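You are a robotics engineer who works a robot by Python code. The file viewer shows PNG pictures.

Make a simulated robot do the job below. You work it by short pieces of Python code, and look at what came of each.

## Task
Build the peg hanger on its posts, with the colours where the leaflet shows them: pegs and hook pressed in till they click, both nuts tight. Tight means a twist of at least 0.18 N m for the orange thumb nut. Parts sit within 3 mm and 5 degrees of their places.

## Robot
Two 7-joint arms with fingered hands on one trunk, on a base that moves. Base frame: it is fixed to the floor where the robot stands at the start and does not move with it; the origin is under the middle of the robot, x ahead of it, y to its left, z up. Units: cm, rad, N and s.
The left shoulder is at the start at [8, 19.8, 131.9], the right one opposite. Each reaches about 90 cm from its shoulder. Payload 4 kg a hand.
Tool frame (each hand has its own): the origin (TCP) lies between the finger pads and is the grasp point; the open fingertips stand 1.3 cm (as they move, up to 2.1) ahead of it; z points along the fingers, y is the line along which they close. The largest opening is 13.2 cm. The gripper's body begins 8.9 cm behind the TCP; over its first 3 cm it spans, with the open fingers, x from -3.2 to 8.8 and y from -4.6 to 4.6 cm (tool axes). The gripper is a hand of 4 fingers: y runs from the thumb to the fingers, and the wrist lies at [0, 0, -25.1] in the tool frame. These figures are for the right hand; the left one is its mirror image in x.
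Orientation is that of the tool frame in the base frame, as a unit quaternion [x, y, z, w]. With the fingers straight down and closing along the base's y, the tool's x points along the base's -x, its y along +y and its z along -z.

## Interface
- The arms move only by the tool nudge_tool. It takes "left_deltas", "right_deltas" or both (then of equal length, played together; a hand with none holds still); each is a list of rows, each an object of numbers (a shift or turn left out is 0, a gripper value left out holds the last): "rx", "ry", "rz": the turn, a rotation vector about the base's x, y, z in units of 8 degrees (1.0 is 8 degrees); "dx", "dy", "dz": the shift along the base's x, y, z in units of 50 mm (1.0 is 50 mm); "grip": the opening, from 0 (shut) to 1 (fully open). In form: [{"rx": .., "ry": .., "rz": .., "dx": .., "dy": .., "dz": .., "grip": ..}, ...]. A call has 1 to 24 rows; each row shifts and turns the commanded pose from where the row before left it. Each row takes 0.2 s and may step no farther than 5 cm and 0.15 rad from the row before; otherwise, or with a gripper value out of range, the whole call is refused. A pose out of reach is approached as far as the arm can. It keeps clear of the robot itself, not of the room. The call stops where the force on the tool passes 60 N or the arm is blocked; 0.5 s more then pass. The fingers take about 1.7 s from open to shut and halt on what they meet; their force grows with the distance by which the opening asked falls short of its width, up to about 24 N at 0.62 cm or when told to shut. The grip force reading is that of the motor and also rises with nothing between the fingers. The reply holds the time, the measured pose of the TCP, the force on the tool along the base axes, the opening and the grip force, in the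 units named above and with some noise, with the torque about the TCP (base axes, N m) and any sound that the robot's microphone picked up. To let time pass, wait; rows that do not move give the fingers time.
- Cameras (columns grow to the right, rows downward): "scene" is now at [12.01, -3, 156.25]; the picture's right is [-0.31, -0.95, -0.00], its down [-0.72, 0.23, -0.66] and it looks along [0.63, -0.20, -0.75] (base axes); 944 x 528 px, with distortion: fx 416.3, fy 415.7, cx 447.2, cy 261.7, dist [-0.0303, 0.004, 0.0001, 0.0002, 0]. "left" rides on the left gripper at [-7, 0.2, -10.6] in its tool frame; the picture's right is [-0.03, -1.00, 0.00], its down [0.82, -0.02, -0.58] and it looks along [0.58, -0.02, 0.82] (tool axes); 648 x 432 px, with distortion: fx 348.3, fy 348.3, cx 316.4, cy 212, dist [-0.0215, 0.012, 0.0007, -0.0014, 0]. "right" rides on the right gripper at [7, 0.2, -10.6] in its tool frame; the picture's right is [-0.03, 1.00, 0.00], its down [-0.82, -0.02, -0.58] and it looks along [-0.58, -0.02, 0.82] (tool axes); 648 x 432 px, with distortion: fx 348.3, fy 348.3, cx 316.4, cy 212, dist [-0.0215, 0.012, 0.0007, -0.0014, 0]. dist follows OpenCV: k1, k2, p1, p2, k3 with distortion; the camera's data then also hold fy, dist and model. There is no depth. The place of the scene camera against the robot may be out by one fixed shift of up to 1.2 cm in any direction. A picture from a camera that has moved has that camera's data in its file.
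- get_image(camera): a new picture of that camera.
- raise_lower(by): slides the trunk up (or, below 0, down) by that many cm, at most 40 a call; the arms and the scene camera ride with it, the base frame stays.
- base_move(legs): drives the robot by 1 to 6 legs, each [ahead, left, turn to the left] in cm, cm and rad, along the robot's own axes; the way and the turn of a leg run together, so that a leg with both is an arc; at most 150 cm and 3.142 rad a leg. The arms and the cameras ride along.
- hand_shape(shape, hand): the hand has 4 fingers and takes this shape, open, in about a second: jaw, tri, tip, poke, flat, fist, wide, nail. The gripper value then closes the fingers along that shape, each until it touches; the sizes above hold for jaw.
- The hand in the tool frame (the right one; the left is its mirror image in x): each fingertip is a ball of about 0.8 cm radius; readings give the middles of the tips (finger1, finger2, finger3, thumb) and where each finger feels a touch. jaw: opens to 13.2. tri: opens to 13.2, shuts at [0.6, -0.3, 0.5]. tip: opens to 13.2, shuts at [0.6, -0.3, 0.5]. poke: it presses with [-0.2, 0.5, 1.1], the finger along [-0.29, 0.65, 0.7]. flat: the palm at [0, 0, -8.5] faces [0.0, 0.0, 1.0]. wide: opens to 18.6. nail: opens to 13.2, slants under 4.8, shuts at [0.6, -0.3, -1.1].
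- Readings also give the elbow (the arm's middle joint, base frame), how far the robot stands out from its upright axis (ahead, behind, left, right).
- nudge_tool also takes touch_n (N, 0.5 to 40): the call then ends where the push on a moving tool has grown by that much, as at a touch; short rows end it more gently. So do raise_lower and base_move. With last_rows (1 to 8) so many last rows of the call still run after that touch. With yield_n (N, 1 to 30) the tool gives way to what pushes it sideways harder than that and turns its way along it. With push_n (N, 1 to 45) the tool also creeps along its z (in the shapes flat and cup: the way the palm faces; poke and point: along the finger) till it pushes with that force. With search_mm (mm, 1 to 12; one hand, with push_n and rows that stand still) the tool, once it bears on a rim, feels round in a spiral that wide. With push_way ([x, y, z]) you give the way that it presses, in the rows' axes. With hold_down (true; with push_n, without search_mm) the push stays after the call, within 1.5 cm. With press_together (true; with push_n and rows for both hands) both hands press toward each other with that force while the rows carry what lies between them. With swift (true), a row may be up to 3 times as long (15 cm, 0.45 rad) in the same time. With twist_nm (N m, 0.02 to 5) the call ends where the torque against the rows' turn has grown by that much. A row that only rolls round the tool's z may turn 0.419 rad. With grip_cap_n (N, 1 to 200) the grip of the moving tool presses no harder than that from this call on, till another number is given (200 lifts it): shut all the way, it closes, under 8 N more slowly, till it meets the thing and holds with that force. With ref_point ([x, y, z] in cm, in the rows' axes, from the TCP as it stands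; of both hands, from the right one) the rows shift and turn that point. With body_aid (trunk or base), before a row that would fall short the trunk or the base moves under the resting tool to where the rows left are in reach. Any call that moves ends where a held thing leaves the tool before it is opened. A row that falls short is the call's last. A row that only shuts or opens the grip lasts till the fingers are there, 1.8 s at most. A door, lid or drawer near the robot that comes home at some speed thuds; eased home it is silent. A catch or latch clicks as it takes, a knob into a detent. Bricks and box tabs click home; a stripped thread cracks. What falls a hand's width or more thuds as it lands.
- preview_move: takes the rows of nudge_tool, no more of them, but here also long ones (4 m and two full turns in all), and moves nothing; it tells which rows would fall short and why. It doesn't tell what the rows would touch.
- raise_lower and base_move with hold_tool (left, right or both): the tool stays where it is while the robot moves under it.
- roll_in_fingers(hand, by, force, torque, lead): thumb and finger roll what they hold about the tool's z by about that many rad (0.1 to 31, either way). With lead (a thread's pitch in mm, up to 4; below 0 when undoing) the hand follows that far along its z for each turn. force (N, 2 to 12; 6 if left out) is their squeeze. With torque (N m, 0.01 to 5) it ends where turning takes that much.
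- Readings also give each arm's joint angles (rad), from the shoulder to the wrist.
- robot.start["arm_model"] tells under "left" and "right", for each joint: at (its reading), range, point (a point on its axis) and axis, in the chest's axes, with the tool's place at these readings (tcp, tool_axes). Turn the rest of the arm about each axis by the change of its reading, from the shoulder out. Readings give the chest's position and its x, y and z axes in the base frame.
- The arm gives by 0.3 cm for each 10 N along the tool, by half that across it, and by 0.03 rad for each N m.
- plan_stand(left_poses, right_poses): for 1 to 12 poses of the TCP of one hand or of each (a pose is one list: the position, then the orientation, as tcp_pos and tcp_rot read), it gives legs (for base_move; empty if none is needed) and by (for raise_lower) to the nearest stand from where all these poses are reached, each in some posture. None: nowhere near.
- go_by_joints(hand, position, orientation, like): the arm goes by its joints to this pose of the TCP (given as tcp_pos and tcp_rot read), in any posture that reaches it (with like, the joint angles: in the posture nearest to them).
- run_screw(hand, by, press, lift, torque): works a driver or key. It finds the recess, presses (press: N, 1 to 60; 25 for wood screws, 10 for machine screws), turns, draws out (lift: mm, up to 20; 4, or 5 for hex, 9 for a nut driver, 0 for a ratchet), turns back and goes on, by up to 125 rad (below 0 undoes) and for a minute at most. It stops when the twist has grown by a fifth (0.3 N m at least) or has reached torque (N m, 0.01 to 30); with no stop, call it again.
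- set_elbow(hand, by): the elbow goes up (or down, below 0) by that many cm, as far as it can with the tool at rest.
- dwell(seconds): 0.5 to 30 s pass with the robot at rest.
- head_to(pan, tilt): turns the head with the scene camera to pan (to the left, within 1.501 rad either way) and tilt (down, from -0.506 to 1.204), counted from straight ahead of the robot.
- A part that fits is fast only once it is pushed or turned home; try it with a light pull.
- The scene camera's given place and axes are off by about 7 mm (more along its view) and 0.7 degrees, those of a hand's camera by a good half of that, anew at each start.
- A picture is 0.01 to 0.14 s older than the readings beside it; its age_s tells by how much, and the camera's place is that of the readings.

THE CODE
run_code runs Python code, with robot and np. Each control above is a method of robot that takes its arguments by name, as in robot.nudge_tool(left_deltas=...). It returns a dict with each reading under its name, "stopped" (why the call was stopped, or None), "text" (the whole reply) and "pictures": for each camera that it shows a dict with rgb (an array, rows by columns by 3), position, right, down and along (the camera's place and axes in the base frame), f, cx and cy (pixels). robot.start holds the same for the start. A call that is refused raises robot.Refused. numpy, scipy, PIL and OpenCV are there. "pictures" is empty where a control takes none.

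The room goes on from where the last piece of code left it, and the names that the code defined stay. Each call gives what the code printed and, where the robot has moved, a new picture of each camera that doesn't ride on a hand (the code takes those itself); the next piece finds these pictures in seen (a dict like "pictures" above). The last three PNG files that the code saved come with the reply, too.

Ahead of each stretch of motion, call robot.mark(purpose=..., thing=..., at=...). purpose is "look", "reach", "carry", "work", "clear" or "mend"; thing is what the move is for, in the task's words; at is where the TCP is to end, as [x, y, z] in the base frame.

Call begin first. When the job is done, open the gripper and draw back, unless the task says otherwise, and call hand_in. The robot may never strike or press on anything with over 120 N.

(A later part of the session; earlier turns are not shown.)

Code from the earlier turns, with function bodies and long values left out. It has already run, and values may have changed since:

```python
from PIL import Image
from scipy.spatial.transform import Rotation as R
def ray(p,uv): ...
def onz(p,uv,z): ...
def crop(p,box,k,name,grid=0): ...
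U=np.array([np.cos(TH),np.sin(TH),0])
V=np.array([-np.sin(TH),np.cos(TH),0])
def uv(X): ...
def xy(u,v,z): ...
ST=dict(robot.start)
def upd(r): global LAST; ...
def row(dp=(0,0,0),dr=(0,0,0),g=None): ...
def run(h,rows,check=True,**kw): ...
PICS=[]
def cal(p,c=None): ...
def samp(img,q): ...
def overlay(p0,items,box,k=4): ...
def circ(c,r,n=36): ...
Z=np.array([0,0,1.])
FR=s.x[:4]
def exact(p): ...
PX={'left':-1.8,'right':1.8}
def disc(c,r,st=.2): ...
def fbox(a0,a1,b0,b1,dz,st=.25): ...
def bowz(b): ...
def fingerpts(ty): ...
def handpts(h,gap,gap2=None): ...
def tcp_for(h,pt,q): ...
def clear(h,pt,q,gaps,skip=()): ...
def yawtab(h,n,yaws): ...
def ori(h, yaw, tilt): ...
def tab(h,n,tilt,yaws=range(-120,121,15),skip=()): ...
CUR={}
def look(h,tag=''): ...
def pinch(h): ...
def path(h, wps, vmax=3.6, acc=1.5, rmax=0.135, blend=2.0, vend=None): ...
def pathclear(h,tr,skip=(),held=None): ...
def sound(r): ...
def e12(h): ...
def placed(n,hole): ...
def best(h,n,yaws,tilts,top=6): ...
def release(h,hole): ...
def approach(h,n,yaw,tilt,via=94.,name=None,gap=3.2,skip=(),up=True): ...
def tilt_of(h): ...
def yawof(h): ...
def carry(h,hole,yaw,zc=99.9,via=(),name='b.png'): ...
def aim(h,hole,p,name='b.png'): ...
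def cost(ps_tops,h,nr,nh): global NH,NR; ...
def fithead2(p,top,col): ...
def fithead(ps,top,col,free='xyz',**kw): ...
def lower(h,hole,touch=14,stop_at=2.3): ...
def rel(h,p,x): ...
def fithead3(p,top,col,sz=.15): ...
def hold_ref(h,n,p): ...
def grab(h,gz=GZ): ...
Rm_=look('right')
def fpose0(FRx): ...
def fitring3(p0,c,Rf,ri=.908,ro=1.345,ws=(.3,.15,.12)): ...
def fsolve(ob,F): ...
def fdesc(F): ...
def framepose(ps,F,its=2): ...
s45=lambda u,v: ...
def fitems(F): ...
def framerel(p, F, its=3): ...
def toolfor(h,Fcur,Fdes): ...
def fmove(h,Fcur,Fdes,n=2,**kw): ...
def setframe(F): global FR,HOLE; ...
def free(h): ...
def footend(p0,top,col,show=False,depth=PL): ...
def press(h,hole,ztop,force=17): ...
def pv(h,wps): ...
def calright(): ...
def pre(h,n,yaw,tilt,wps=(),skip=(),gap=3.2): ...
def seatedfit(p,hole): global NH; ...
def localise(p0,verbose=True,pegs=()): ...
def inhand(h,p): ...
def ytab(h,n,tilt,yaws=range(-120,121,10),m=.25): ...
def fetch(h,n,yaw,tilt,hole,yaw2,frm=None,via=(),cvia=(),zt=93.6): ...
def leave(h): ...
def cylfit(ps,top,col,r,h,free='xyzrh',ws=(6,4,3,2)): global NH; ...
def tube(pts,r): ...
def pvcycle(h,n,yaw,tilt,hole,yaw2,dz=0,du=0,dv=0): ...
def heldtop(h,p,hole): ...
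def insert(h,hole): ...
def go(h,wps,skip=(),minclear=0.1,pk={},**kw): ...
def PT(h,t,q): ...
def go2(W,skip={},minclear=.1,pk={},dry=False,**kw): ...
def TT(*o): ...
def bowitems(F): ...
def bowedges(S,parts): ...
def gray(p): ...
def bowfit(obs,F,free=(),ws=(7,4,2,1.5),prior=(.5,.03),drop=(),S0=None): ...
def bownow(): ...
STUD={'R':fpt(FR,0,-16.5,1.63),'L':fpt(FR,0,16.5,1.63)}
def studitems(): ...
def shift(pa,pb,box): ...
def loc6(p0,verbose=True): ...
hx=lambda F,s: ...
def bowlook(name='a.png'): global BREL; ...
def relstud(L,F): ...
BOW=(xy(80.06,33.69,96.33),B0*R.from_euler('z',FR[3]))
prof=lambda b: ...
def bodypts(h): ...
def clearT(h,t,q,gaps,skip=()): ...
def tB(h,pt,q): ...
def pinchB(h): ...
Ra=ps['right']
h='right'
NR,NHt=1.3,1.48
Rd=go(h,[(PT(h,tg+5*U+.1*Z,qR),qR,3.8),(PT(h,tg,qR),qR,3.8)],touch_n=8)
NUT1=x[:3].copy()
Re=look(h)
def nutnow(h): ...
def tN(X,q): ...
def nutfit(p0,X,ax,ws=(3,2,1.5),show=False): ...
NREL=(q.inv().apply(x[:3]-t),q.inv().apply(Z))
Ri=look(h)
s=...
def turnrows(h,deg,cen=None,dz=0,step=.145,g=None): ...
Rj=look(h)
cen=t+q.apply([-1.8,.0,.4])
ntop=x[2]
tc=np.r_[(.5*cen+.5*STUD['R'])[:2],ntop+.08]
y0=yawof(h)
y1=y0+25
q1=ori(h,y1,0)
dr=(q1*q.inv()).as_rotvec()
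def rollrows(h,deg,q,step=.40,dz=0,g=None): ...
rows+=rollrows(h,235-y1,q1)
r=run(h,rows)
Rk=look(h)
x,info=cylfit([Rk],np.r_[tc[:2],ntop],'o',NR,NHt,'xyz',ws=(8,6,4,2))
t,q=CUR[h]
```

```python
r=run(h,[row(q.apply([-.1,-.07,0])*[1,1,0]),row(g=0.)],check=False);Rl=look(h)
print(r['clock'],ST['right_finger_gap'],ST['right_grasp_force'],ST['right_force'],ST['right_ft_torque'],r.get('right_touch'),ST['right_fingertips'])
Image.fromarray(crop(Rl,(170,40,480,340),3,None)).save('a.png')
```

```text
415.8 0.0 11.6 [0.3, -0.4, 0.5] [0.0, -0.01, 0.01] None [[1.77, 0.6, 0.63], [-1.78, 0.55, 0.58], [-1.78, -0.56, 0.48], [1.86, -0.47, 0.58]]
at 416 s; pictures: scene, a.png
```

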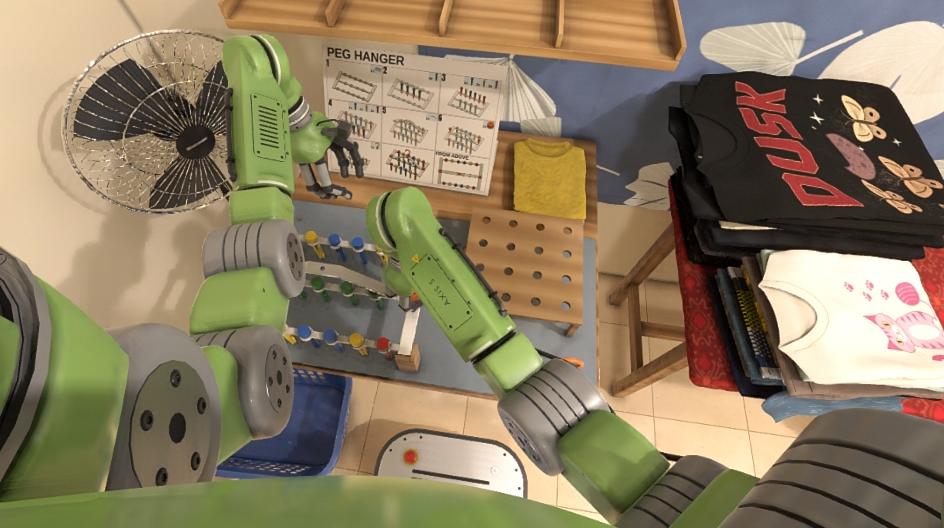

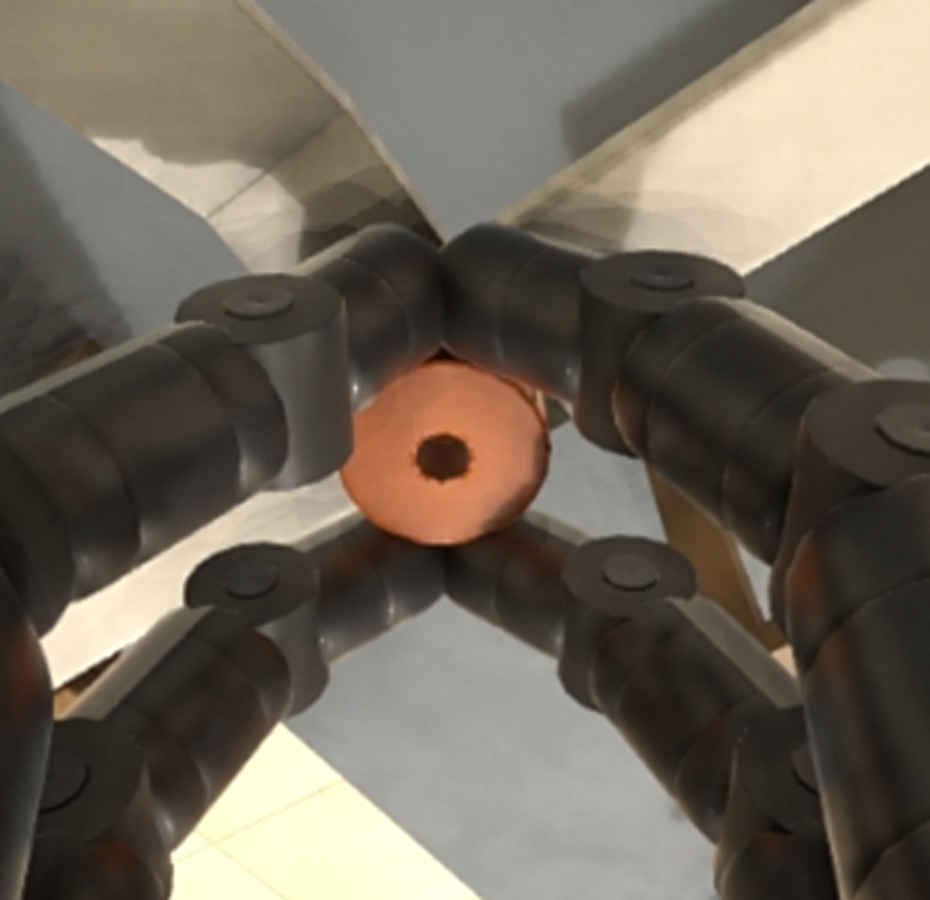

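```python
robot.mark(purpose='mend',thing='orange thumb nut',at=list(CUR[h][0]))
t,q=CUR[h];x,info=cylfit([Rl],x[:3],'o',NR,NHt,'xy',ws=(6,4,2));print(uv(x[:3]),q.inv().apply(x[:3]-t))
AX=np.r_[t[:2],0];zb=t[2]-.5+.04;q1=ori(h,203,0);t1=tB(h,AX+zb*Z,q1);dr=(q1*q.inv()).as_rotvec()
rows=[row(g=3.4/13.2)]+[row((t1-t)*a,dr*b) for a,b in ((.05,.25),(.15,.25),(.3,.25),(.3,.25),(.2,0))]
r=run(h,rows);Rm_=look(h);t,q=CUR[h];x,info=cylfit([Rm_],x[:3],'o',NR,NHt,'xyz',ws=(8,6,4,2));print(r['stopped'],ST['right_force'],r.get('right_touch'),uv(x[:3]),info,'in tool',q.inv().apply(x[:3]-t))
Image.fromarray(overlay(Rm_,[(circ(x[:3],NR),(255,0,255))],(170,40,480,340),3)).save('a.png')
```

```text
Traceback (most recent call last):
  File "code141", line 2, in <module>
    t,q=CUR[h];x,info=cylfit([Rl],x[:3],'o',NR,NHt,'xy',ws=(6,4,2));print(uv(x[:3]),q.inv().apply(x[:3]-t))
                                                                             ~^^^^
TypeError: 'NoneType' object is not subscriptable
at 416 s; pictures: none, as the robot has not moved
```

```python
t,q=CUR[h]
AX=np.r_[t[:2],0];zb=t[2]-.5+.04;q1=ori(h,203,0);t1=tB(h,AX+zb*Z,q1);dr=(q1*q.inv()).as_rotvec()
rows=[row(g=3.4/13.2)]+[row((t1-t)*a,dr*b) for a,b in ((.05,.25),(.15,.25),(.3,.25),(.3,.25),(.2,0))]
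r=run(h,rows);Rm_=look(h);t,q=CUR[h];x,info=cylfit([Rm_],AX+90.84*Z,'o',NR,NHt,'xyz',ws=(8,6,4,2));print(r['stopped'],ST['right_force'],r.get('right_touch'),uv(x[:3]),info,'in tool',q.inv().apply(x[:3]-t))
Image.fromarray(overlay(Rm_,[(circ(x[:3],NR),(255,0,255))],(170,40,480,340),3)).save('a.png')
```

```text
None [0.1, 0.1, -0.2] None [79.45 17.04 90.73] ([62], 0.16) in tool [-1.88 -0.03  0.06]
at 418 s; pictures: scene, a.png
```

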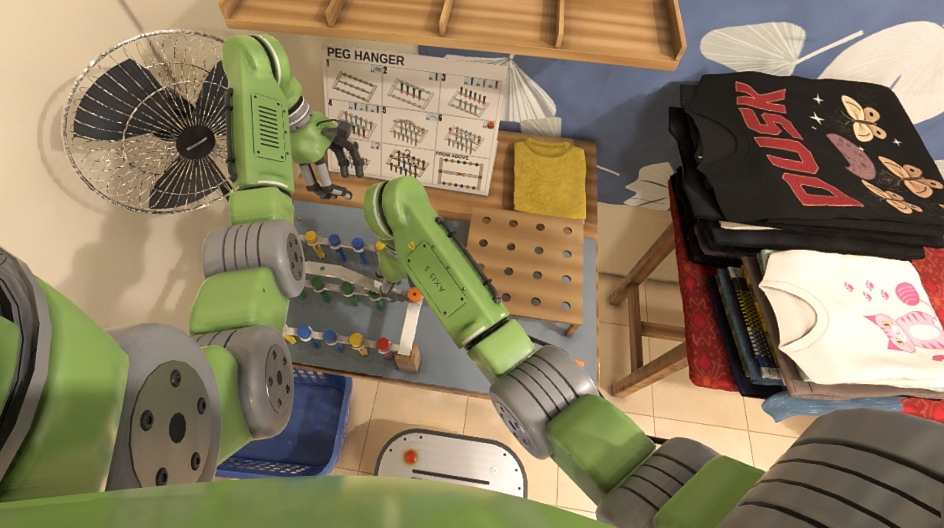

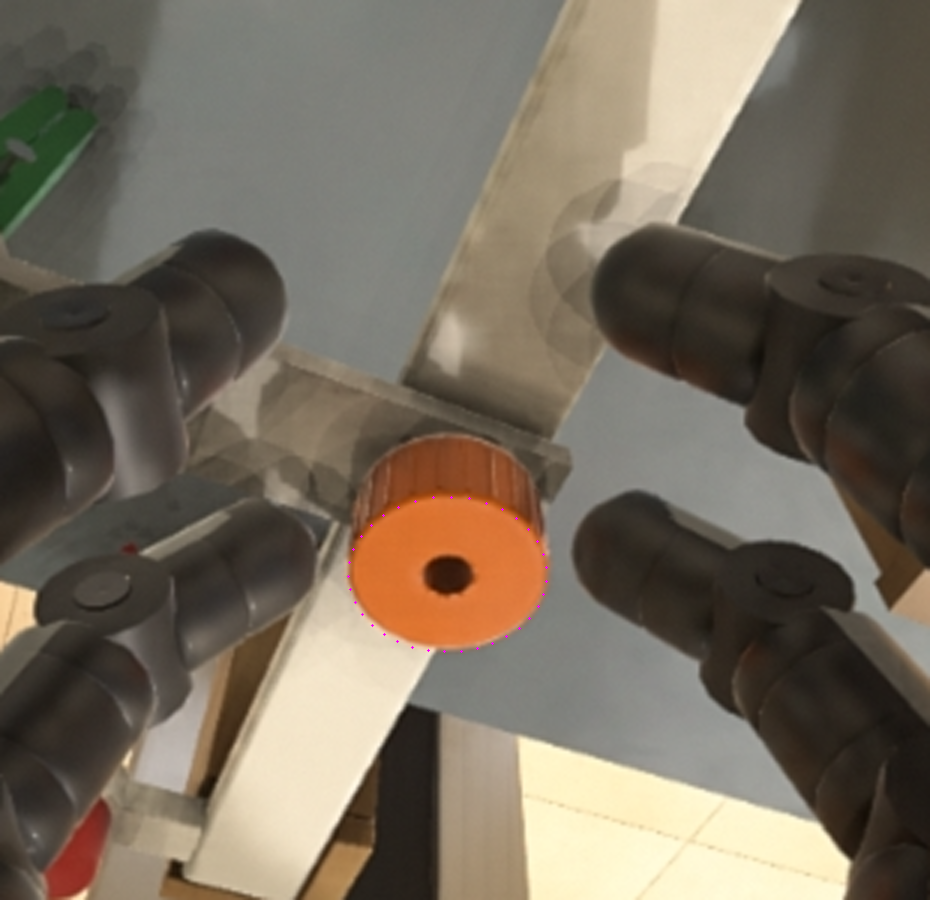

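```python
robot.mark(purpose='work',thing='orange thumb nut',at=list(CUR[h][0]))
def nutstate(h,X,tag=''):
    p=look(h);t,q=CUR[h];x,info=cylfit([p],X,'o',NR,NHt,'xyz',ws=(8,6,4,2))
    F=np.array(ST[h+'_force']);Tq=np.array(ST[h+'_ft_torque']);rr=q.apply([-PX[h],0,.4])/100;Tn=Tq-np.cross(rr,F)
    print(tag,ST['clock'],'yaw',round(yawof(h),1),'nut',None if x is None else (uv(x[:3]),q.inv().apply(x[:3]-t)),'F',F,'T',Tq,'Tz about nut',round(Tn[2],3),'gap',ST[h+'_finger_gap'],'gf',ST[h+'_grasp_force'],LAST.get('heard'),(LAST['stopped'] or '')[:70])
    return p,x
r=run(h,[row(q.apply([-.05,0,0])*[1,1,0],g=1.2/13.2)],check=False);print(r.get('right_touch'),ST['right_grasp_force'],ST['right_finger_gap'],ST['right_force'])
r=run(h,[row(g=1.2/13.2)],check=False) if ST['right_grasp_force']<8 else r
p_,x=nutstate(h,x[:3],'closed');print(r.get('right_touch'))
t,q=CUR[h];cen=t+q.apply([-1.8,0,.4])
r=run(h,turnrows(h,-205,cen,step=.1495),push_n=3,push_way=[0,0,-1],twist_nm=.15)
p2,x=nutstate(h,x[:3],'stroke');print(r.get('right_touch'))
Image.fromarray(np.hstack([crop(p_,(240,110,400,290),4,None),crop(p2,(240,110,400,290),4,None)])).save('a.png')
```

```text
[None, [-1.9, 1.23, 0.48], [-1.78, -1.21, 0.35], None] 16.6 1.65 [0.4, 0.6, -0.8]
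closed 419.5 yaw -156.9 nut (array([79.39, 17.21, 90.78]), array([-1.88, -0.09,  0.07])) F [ 0.4  0.6 -0.8] T [0.02 0.02 0.02] Tz about nut 0.03 gap 1.65 gf 16.6 None 
[None, [-1.9, 1.23, 0.48], [-1.78, -1.21, 0.35], None]
stroke 425.1 yaw -2.1 nut (array([79.67, 16.98, 90.62]), array([-1.91, -0.06, -0.03])) F [2.9 0.  1.7] T [-0.01 -0.06  0.08] Tz about nut 0.062 gap 1.56 gf 15.8 None 
[None, [-1.86, 1.2, 0.48], [-1.83, -1.13, 0.4], None]
at 425 s; pictures: scene, a.png
```

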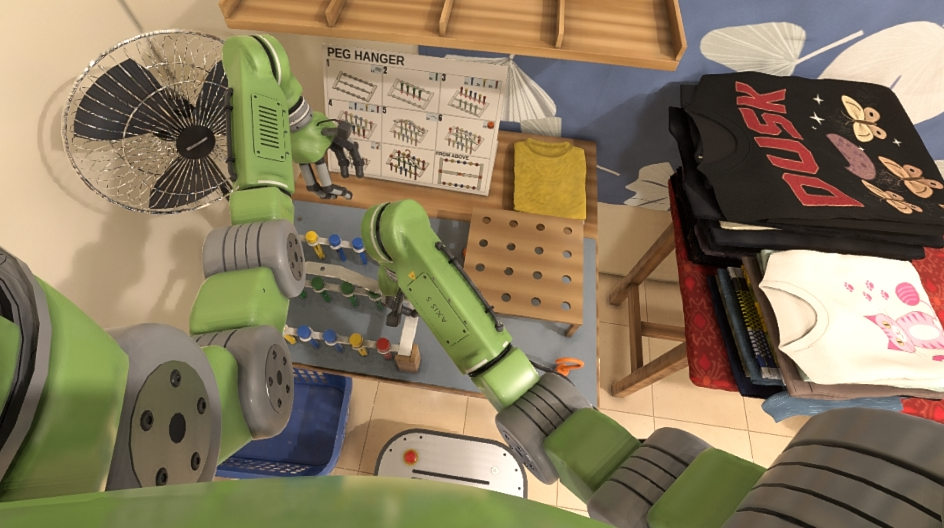

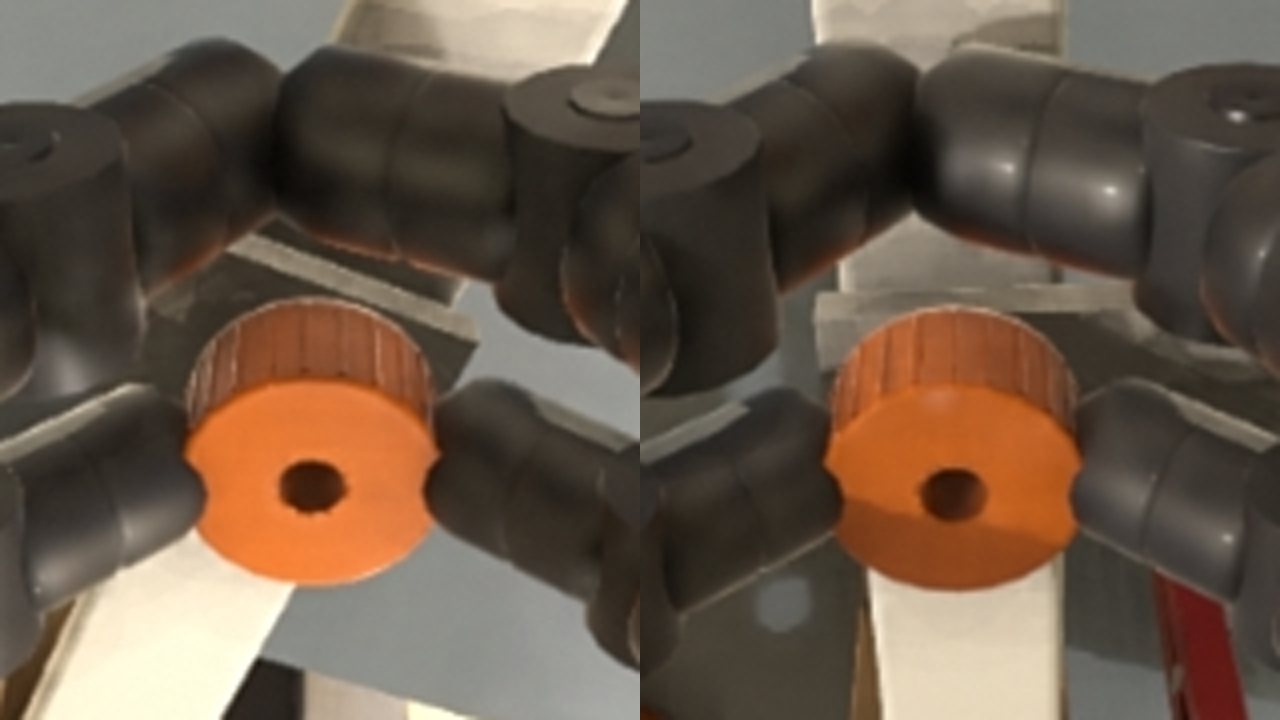

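```python
t,q=CUR[h];cen=t+q.apply([-1.8,0,.4])
r=run(h,turnrows(h,-22,cen,step=.07)+[row(),row(),row()],twist_nm=.2)
p2,x=nutstate(h,x[:3],'stroke');print(r.get('right_touch'),r.get('right_mean force'));print(r['text'].split('head pan')[1])
```

```text
stroke 427.4 yaw -23.7 nut (array([79.69, 16.94, 90.7 ]), array([-1.89, -0.06, -0.07])) F [2.2 0.6 1.7] T [-0.02 -0.03  0.03] Tz about nut -0.005 gap 1.62 gf 16.9 None 
[None, [-1.88, 1.15, 0.44], [-1.8, -1.23, 0.35], None] [2.05, 0.89, 2.06]
, tilt: [0.15, 1.08]
stops so far: 1
at 427 s; pictures: scene
```

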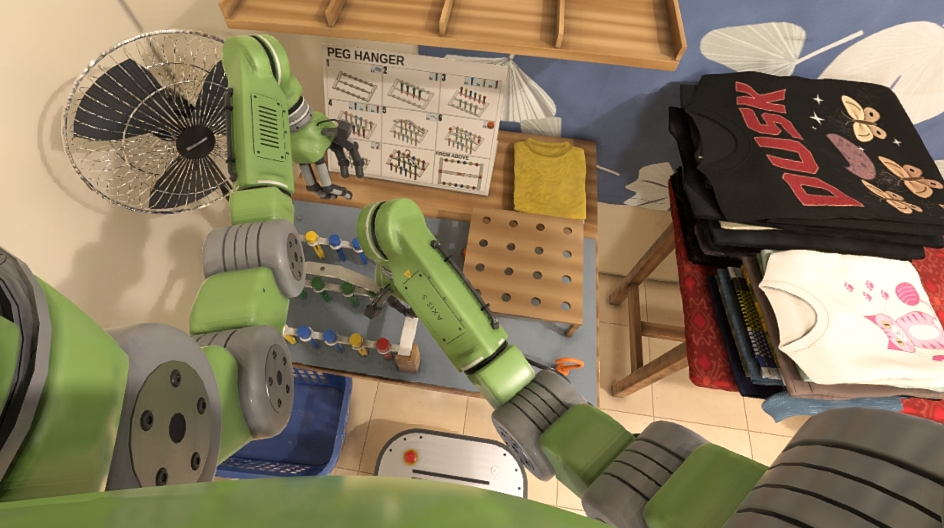

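```python
def rewind(h,X,to,up=0.,dxy=np.zeros(3)):
    t,q=CUR[h];cen=t+q.apply([-PX[h],0,.4]);y=yawof(h);deg=(to-y)%360
    tr=turnrows(h,deg,cen,step=.1);n=len(tr);sp=np.minimum(np.minimum(np.arange(1,n+1),np.arange(n,0,-1)),3);rows=[];i=0
    while i<n:
        k=min(1 if i<1 or n-i<=1 else 2 if i<3 or n-i<=4 else 3,n-i);rows.append({a:sum(x.get(a,0) for x in tr[i:i+k]) for a in('dx','dy','dz','rx','ry','rz')});i+=k
    for x in rows: x['dx']+=dxy[0]/5/len(rows);x['dy']+=dxy[1]/5/len(rows)
    r=run(h,[row(g=3.3/13.2),row(up*Z)]+rows,swift=True);return nutstate(h,X,'back')
p3,x=rewind(h,x[:3],198,up=.18,dxy=np.r_[np.array(LAST['right_mean force'])[:2]*.03,0])
Image.fromarray(crop(p3,(240,110,400,290),5,None)).save('a.png');print(LAST.get('right_touch'))
```

```text
back 431.9 yaw -162.1 nut (array([79.28, 17.11, 90.78]), array([-1.89,  0.  ,  0.02])) F [ 0.7 -0.2  1.2] T [-0.04  0.04 -0.03] Tz about nut -0.034 gap 3.23 gf 0.0 None 
None
at 432 s; pictures: scene, a.png
```

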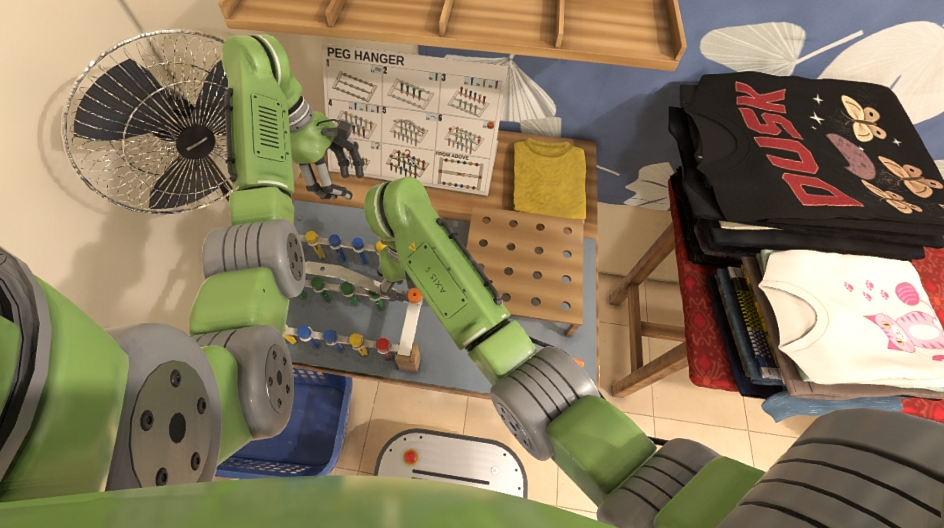

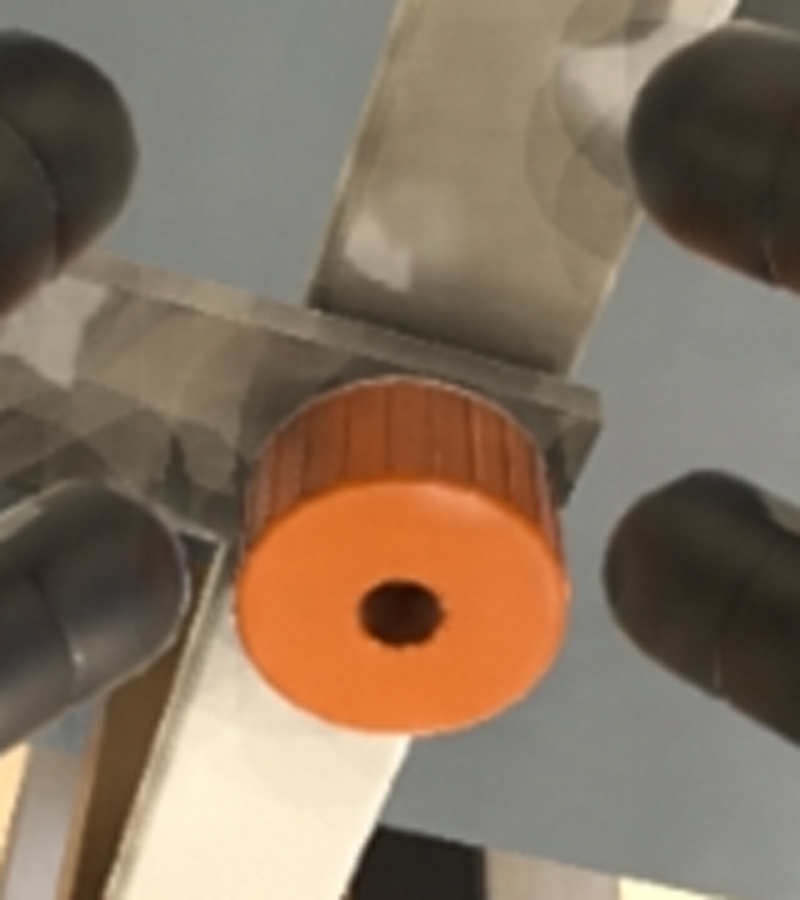

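```python
a=crop(Rm_,(270,150,380,270),6,None,10);b=crop(p3,(270,150,380,270),6,None,10);Image.fromarray(np.hstack([a,b])).save('a.png')
for p in (Rm_,p3):
    xx,info=cylfit([p],x[:3],'o',NR,NHt,'xyzh',ws=(8,6,4,2));print(uv(xx[:3]),xx[3:],info,uv(cal(p)['position']))
for p in (Ra,Rd,Re):
    xx,info=cylfit([p],[NUT1,xy(93.41,-16.59,80.7)][p is Ra],'o',NR,NHt,'xyzh',ws=(8,6,4,2));print(uv(xx[:3]),xx[3:],info,uv(cal(p)['position']))
```

```text
[79.49 17.06 90.77] [1.3  1.45] ([62], 0.14) [ 87.44  20.3  101.38]
[79.31 17.12 90.82] [1.3  1.46] ([67], 0.19) [ 87.48  19.7  101.43]
[ 93.41 -16.57  80.66] [1.3 1.5] ([70], 0.13) [ 93.35 -26.63 100.19]
[ 86.9  -15.91  80.62] [1.3  1.59] ([70], 0.13) [ 86.62 -25.82  92.59]
[ 87.03 -15.81  80.7 ] [1.3  1.56] ([70], 0.1) [ 86.8  -25.42  90.85]
at 432 s; pictures: a.png
```

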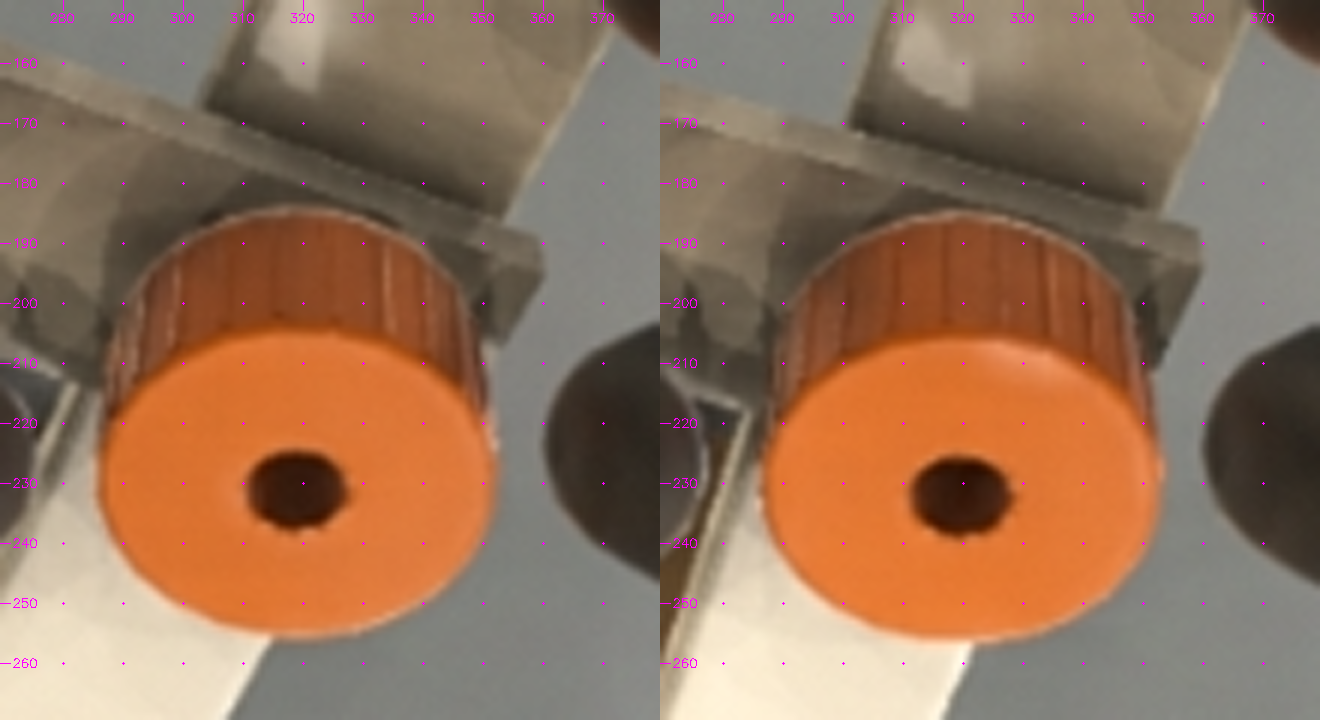

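```python
def holepx(p,q0,r=11):
    im=p['rgb'].astype(float)[...,0];x0,y0=int(round(q0[0])),int(round(q0[1]));w=im[y0-r:y0+r+1,x0-r:x0+r+1];hi=np.median(np.r_[w[0],w[-1],w[:,0],w[:,-1]]);lo=np.percentile(w,25)
    m=np.clip((hi-w)/(hi-lo)*2-.5,0,1);yy,xx=np.mgrid[-r:r+1,-r:r+1];m[xx**2+yy**2>r*r]=0;return np.array([x0+(m*xx).sum()/m.sum(),y0+(m*yy).sum()/m.sum()])
def linefit(p,A,B,w=2.,n=14):
    g=gray(p);A=np.array(A,float);B=np.array(B,float);d=(B-A)/np.linalg.norm(B-A);nn=np.array([-d[1],d[0]]);t=np.linspace(-w,w,41);Q=[]
    for a in np.linspace(0,1,n):
        c=A+a*(B-A);dI=np.abs(np.gradient(samp(g,c+t[:,None]*nn),t));m=dI.argmax()
        if m in(0,40): continue
        k=(dI>.6*dI[m])&(np.abs(t-t[m])<1.2);Q.append(c+nn*(t[k]*dI[k]).sum()/dI[k].sum())
    return np.array(Q)
for p,e1_,e2_,hp in ((Rm_,((275,164.5),(312,177)),((359.5,198),(354,207)),(319,231)),(p3,((275,169.5),(312,179.5)),((359,197),(354,208)),(319.7,232))):
    c=cal(p);A=np.array([uv(onz(c,q,89.2)) for q in linefit(p,*e1_)]);B=np.array([uv(onz(c,q,89.2)) for q in linefit(p,*e2_,n=8)]);hq=holepx(p,hp)
    Rz=R.from_euler('z',-FR[3]);A=Rz.apply(A);B=Rz.apply(B);ax=np.array([np.median(A[:,0])-1.19,np.median(B[:,1])+1.47])
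    o,d=ray(c,hq);o=Rz.apply(uv(o));d=Rz.apply(uv(d));s=((ax-o[:2])@d[:2])/(d[:2]@d[:2]);X=o+s*d
    print(hq,A[:,0].std(),B[:,1].std(),'H',round(X[2]-89.2,3),'lat',X[:2]-ax)
```

```text
[318.98 231.18] 0.010539160915158542 0.0029616754153334846 H 1.725 lat [ 0.03 -0.07]
[319.7  232.21] 0.009300724474615229 0.004613085126404043 H 1.688 lat [ 0.02 -0.05]
at 432 s; pictures: none, as the robot has not moved
```

```python
def stroke(h,x,deg=220,tw=.14,push=2.5,g=1.2):
    t,q=CUR[h];e=q.inv().apply(x[:3]-t)-[-PX[h]*1.88/1.8,-.04*np.sign(PX[h]),0];e[2]=0;e=np.clip(e,-.25,.25)
    r=run(h,[row(q.apply(e),g=g/13.2),row()] if np.linalg.norm(e)>.08 else [row(g=g/13.2)],check=False)
    if ST[h+'_grasp_force']<8: r=run(h,[row(g=g/13.2)],check=False)
    look(h);t,q=CUR[h];cen=t+q.apply([-PX[h],0,.4]);tr=turnrows(h,-deg,cen,step=.1495);kw=dict(push_n=push,push_way=[0,0,-1]) if push else {}
    for pa in np.array_split(np.arange(len(tr)),int(np.ceil(len(tr)/24))):
        r=run(h,[tr[i] for i in pa],twist_nm=tw,**kw)
        if r['stopped']: break
    return nutstate(h,x[:3],'stroke')
p4,x=stroke(h,x,205);Image.fromarray(crop(p4,(240,110,400,290),5,None)).save('a.png');print(LAST['stopped'])
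```

```text
stroke 439.1 yaw -7.2 nut (array([79.67, 16.98, 90.72]), array([-1.94, -0.09, -0.07])) F [0.1 1.4 1.9] T [ 0.03 -0.04  0.09] Tz about nut 0.066 gap 1.54 gf 13.6 None 
None
at 439 s; pictures: scene, a.png
```

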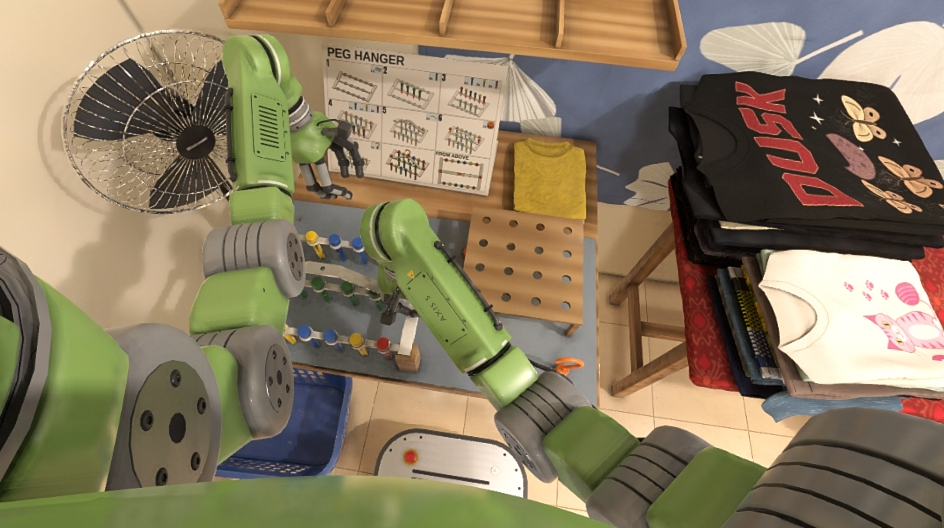

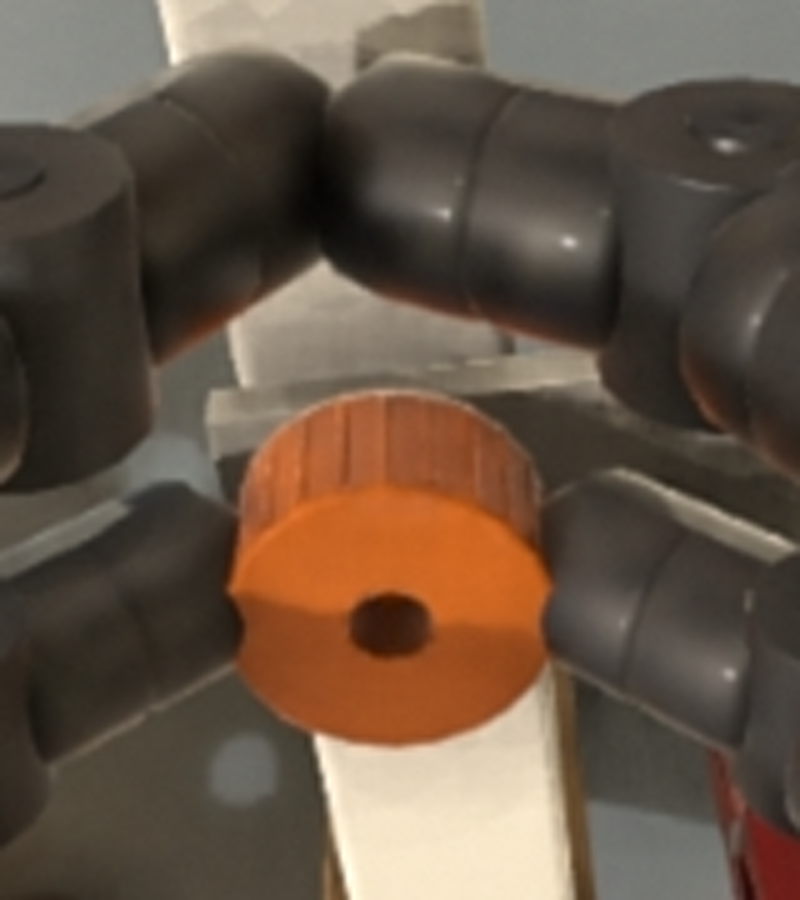

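```python
RP=[p for p in PICS if p['cam']=='right'][-8:]
def yawp(p): e=-p['tcp'][1].apply([np.sign(PX[p['cam']]),0,0]);return np.degrees(np.arctan2(e@V,e@U))
print([round(yawp(p),1) for p in RP])
pa=[p for p in RP if abs(yawp(p)+2.1)<1][-1]
Image.fromarray(np.hstack([crop(pa,(270,150,380,270),6,None,10),crop(p4,(270,150,380,270),6,None,10)])).save('a.png')
```

```text
[np.float64(-124.8), np.float64(-157.0), np.float64(-156.9), np.float64(-2.1), np.float64(-23.7), np.float64(-162.1), np.float64(-162.2), np.float64(-7.2)]
at 439 s; pictures: a.png
```

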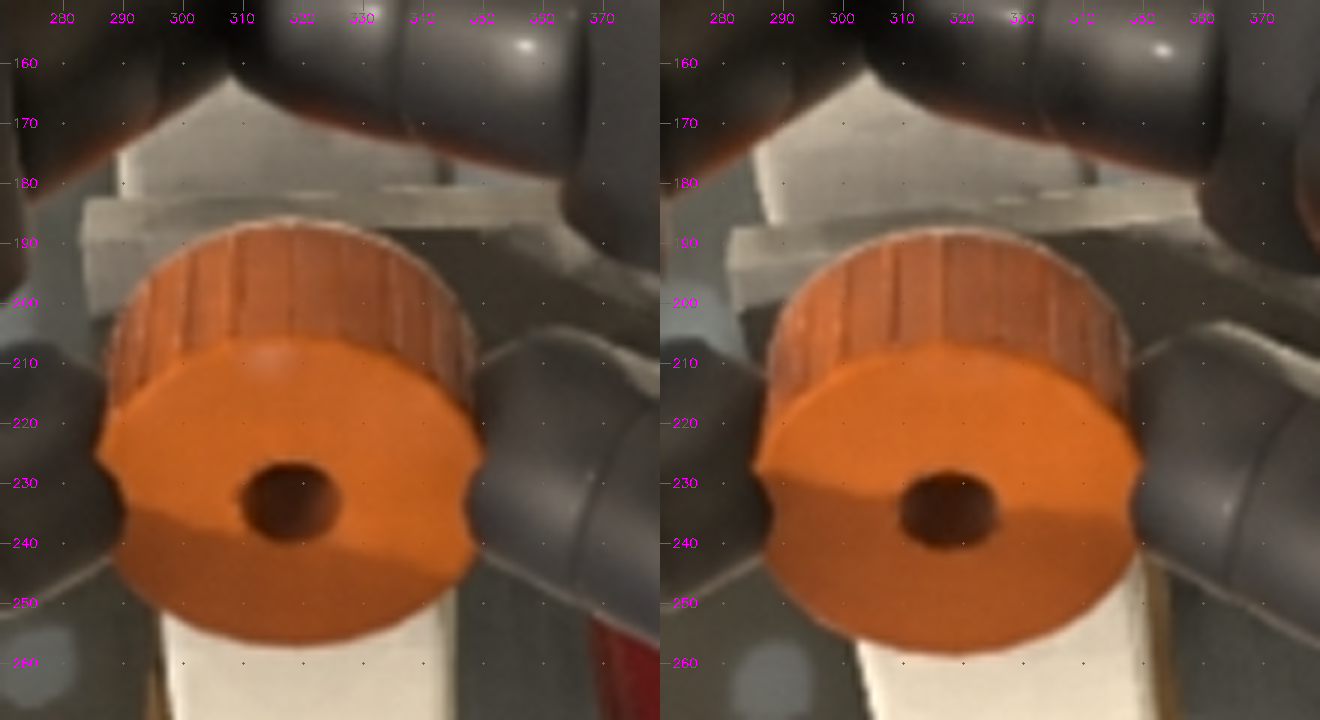

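```python
for k in range(2):
    p3,x=rewind(h,x[:3],202,up=.08)
    p4,x=stroke(h,x,222,push=0)
    if LAST['stopped']: break
Image.fromarray(np.hstack([crop(p3,(270,150,380,270),6,None,10),crop(p4,(270,150,380,270),6,None,10)])).save('a.png');print(LAST['text'].split('head pan')[1])
```

```text
back 443.5 yaw -157.7 nut (array([79.42, 17.14, 90.71]), array([-1.9 ,  0.02,  0.01])) F [ 0.  -0.8 -0.3] T [0.01 0.02 0.  ] Tz about nut -0.014 gap 3.4 gf 0.2 None 
stroke 454.9 yaw -20.0 nut (array([79.59, 16.86, 90.73]), array([-1.63, -0.09, -0.15])) F [ 1.3 -1.7 -1.3] T [0.03 0.06 0.03] Tz about nut 0.04 gap 1.96 gf 23.9 None 
back 460.6 yaw -158.0 nut (array([79.56, 17.11, 90.57]), array([-1.86, -0.04,  0.01])) F [-0.4 -0.3  0.7] T [-0.03 -0.02  0.  ] Tz about nut -0.005 gap 3.38 gf 0.0 None 
stroke 472.0 yaw -20.2 nut (array([79.52, 17.03, 90.51]), array([-1.91, -0.08, -0.02])) F [-0.1  0.2 -1.9] T [0.02 0.05 0.02] Tz about nut 0.018 gap 1.69 gf 18.7 None 
, tilt: [0.15, 1.08]
stops so far: 1
at 472 s; pictures: scene, a.png
```

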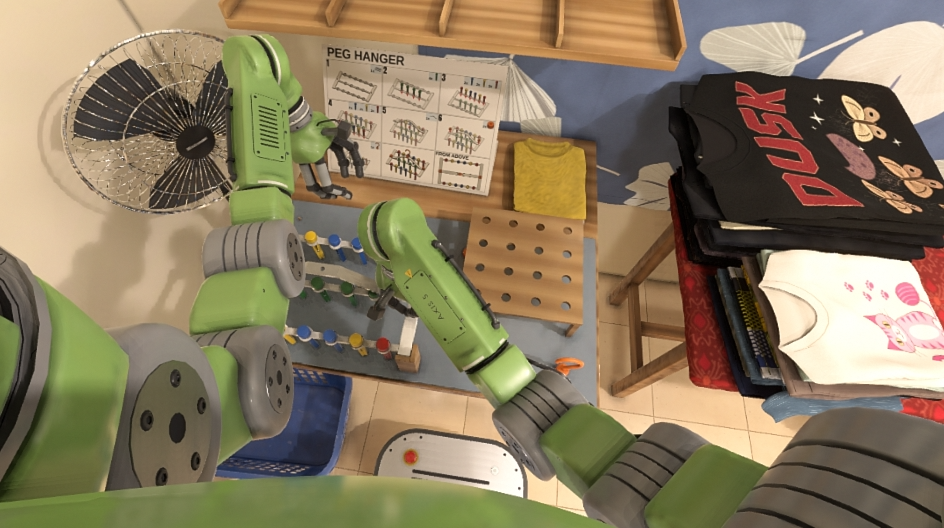

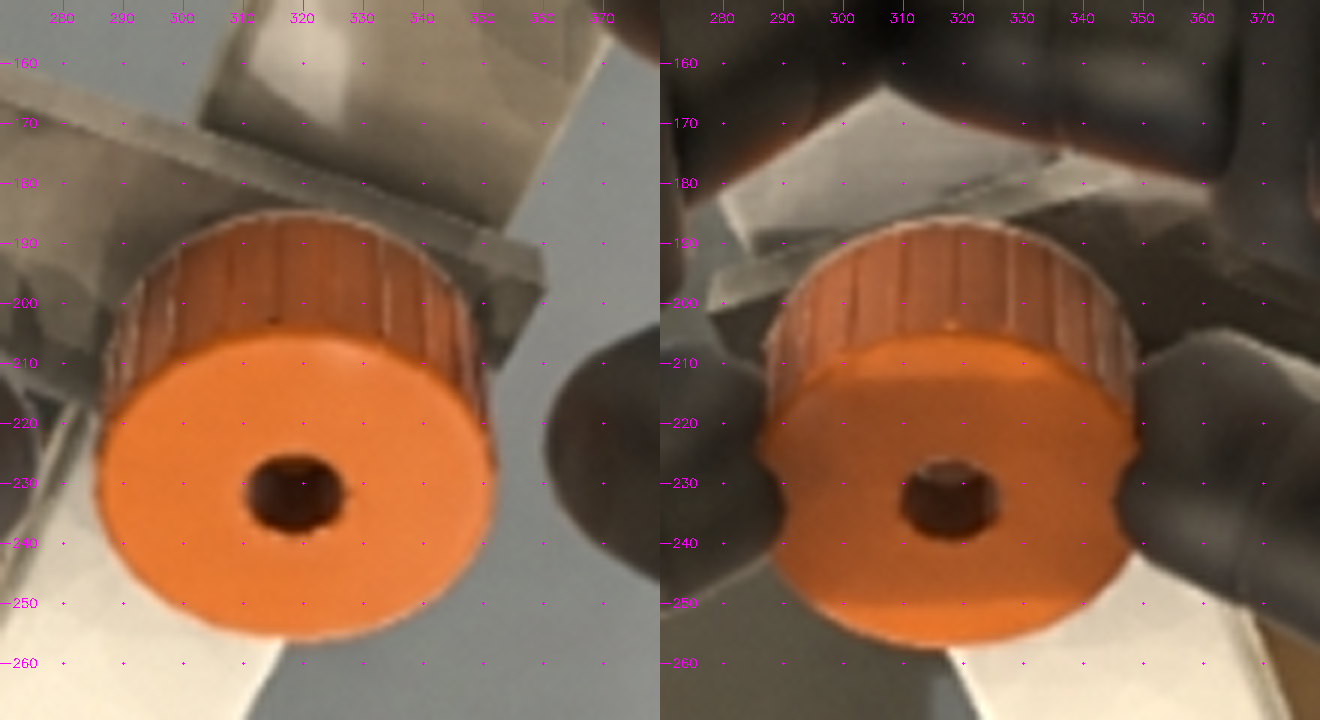

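```python
def Hfar(p,e1_,e2_,hp):
    c=cal(p);A=np.array([uv(onz(c,q,89.2)) for q in linefit(p,*e1_,w=2.5)]);B=np.array([uv(onz(c,q,89.2)) for q in linefit(p,*e2_,n=8,w=2.5)]);hq=holepx(p,hp)
    Rz=R.from_euler('z',-FR[3]);A=Rz.apply(A);B=Rz.apply(B);ax=np.array([np.median(A[:,0])-1.19,np.median(B[:,1])+1.47])
    o,d=ray(c,hq);o=Rz.apply(uv(o));d=Rz.apply(uv(d));s=((ax-o[:2])@d[:2])/(d[:2]@d[:2]);X=o+s*d
    print(hq,A[:,0].std().round(3),B[:,1].std().round(3),'H',round(X[2]-89.2,3),'lat',X[:2]-ax)
Hfar(p3,((275,168),(312,180.5)),((360,200),(354,210)),(319,232))
def stroke(h,x,deg=220,tw=.14,dz=-.13,g=1.2):
    t,q=CUR[h];e=q.inv().apply(x[:3]-t)-[-PX[h]*1.88/1.8,-.04*np.sign(PX[h]),0];e[2]=0;e=np.clip(e,-.25,.25)
    r=run(h,[row(q.apply(e),g=g/13.2),row()] if np.linalg.norm(e)>.08 else [row(g=g/13.2)],check=False)
    if ST[h+'_grasp_force']<8: r=run(h,[row(g=g/13.2)],check=False)
    c0=ST['clock'];look(h);t,q=CUR[h];cen=t+q.apply([-PX[h],0,.4]);tr=turnrows(h,-deg,cen,step=.1495,dz=dz)
    for pa in np.array_split(np.arange(len(tr)),int(np.ceil(len(tr)/24))):
        r=run(h,[tr[i] for i in pa],twist_nm=tw)
        if r['stopped']: break
    print(' turn took',round(ST['clock']-c0,1));return nutstate(h,x[:3],'stroke')
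p3,x=rewind(h,x[:3],190,up=.0)
Hfar(p3,((275,176),(308,182)),((358,197),(355,208)),(319,232))
p4,x=stroke(h,x,205)
Image.fromarray(np.hstack([crop(p3,(270,150,380,270),6,None,10),crop(p4,(270,150,380,270),6,None,10)])).save('a.png');print(LAST['text'].split('head pan')[1])
```

```text
[318.75 231.94] 0.009 0.002 H 1.56 lat [ 0.03 -0.06]
back 476.2 yaw -169.8 nut (array([79.56, 17.23, 90.52]), array([-1.9 , -0.04,  0.14])) F [-0.6 -0.8 -0.8] T [-0.03  0.01 -0.01] Tz about nut -0.026 gap 3.29 gf 0.1 None 
[318.74 230.72] 0.009 0.001 H 1.486 lat [ 0.01 -0.05]
 turn took 5.4
stroke 483.7 yaw -14.7 nut (array([79.55, 17.01, 90.54]), array([-1.88, -0.08,  0.01])) F [-0.8  1.3  2.9] T [-0.05 -0.01  0.02] Tz about nut 0.008 gap 1.57 gf 14.7 None 
, tilt: [0.15, 1.08]
stops so far: 1
at 484 s; pictures: scene, a.png
```

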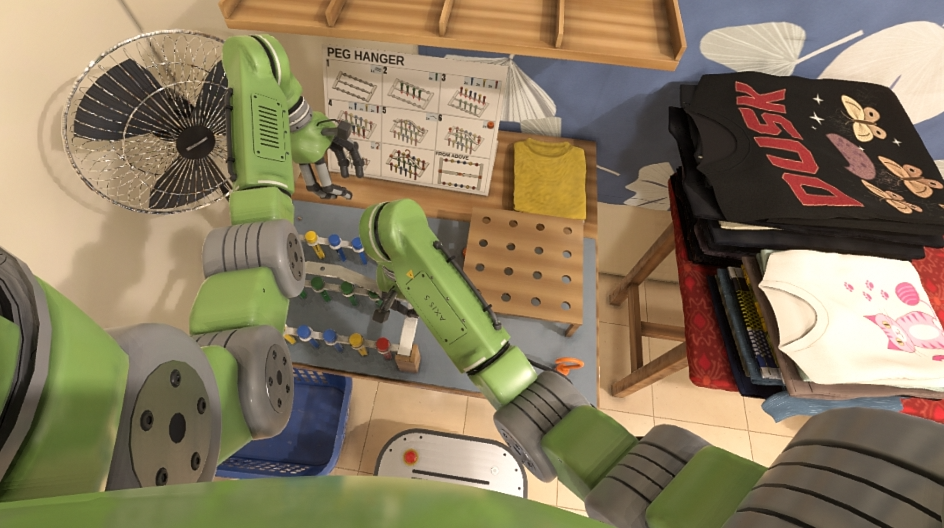

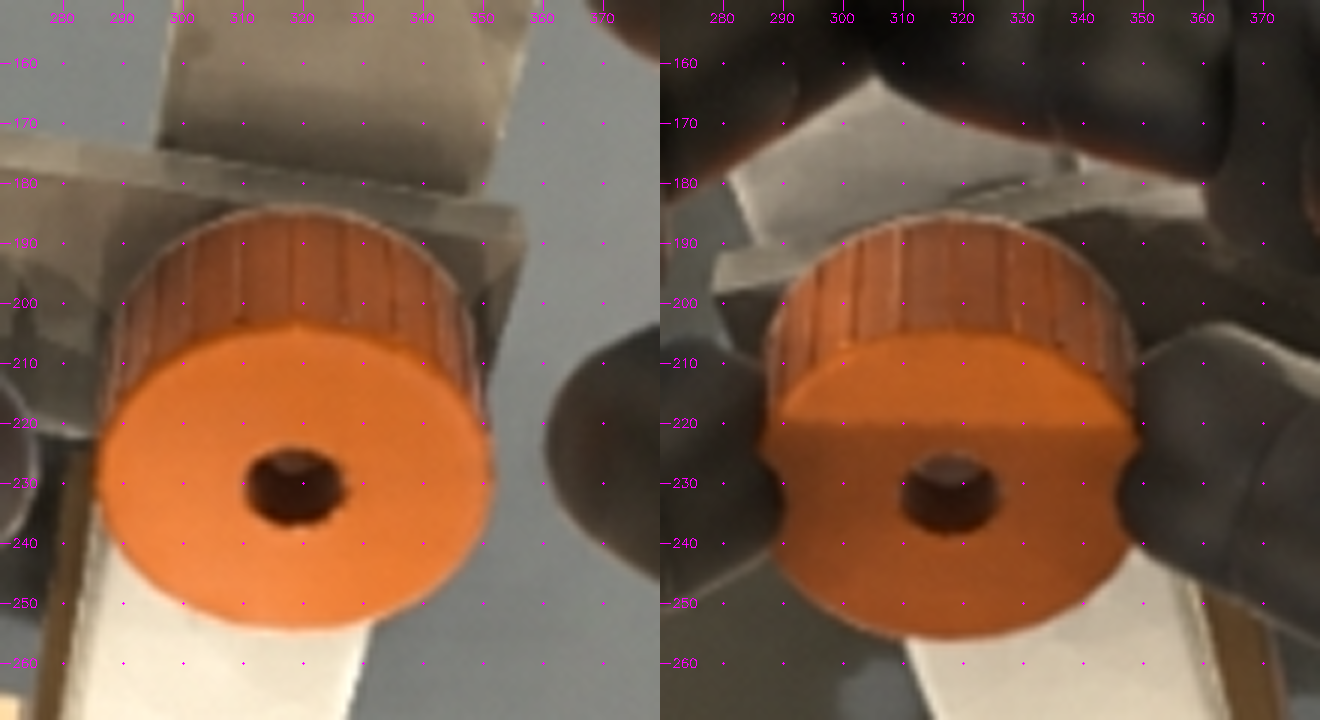

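```python
p3,x=rewind(h,x[:3],190,up=.1)
Hfar(p3,((275,176),(300,181)),((358,197),(355,208)),(319,232))
p4,x=stroke(h,x,205,dz=-.1)
Image.fromarray(np.hstack([crop(p3,(270,150,380,270),6,None,10),crop(p4,(270,150,380,270),6,None,10)])).save('a.png');print(LAST['text'].split('head pan')[1])
```

```text
back 487.9 yaw -169.9 nut (array([79.51, 17.14, 90.57]), array([-1.91, -0.05,  0.07])) F [-1.3 -0.2 -0.6] T [0.   0.02 0.02] Tz about nut 0.013 gap 3.16 gf 0.1 None 
[318.48 231.78] 0.0 0.002 H 1.732 lat [-0.    0.01]
 turn took 5.4
stroke 498.5 yaw -15.2 nut (array([79.59, 16.94, 90.43]), array([-1.89, -0.07, -0.02])) F [ 0.9  1.2 -1.7] T [0.03 0.03 0.03] Tz about nut 0.003 gap 1.64 gf 16.2 None 
, tilt: [0.15, 1.08]
stops so far: 1
at 498 s; pictures: scene, a.png
```

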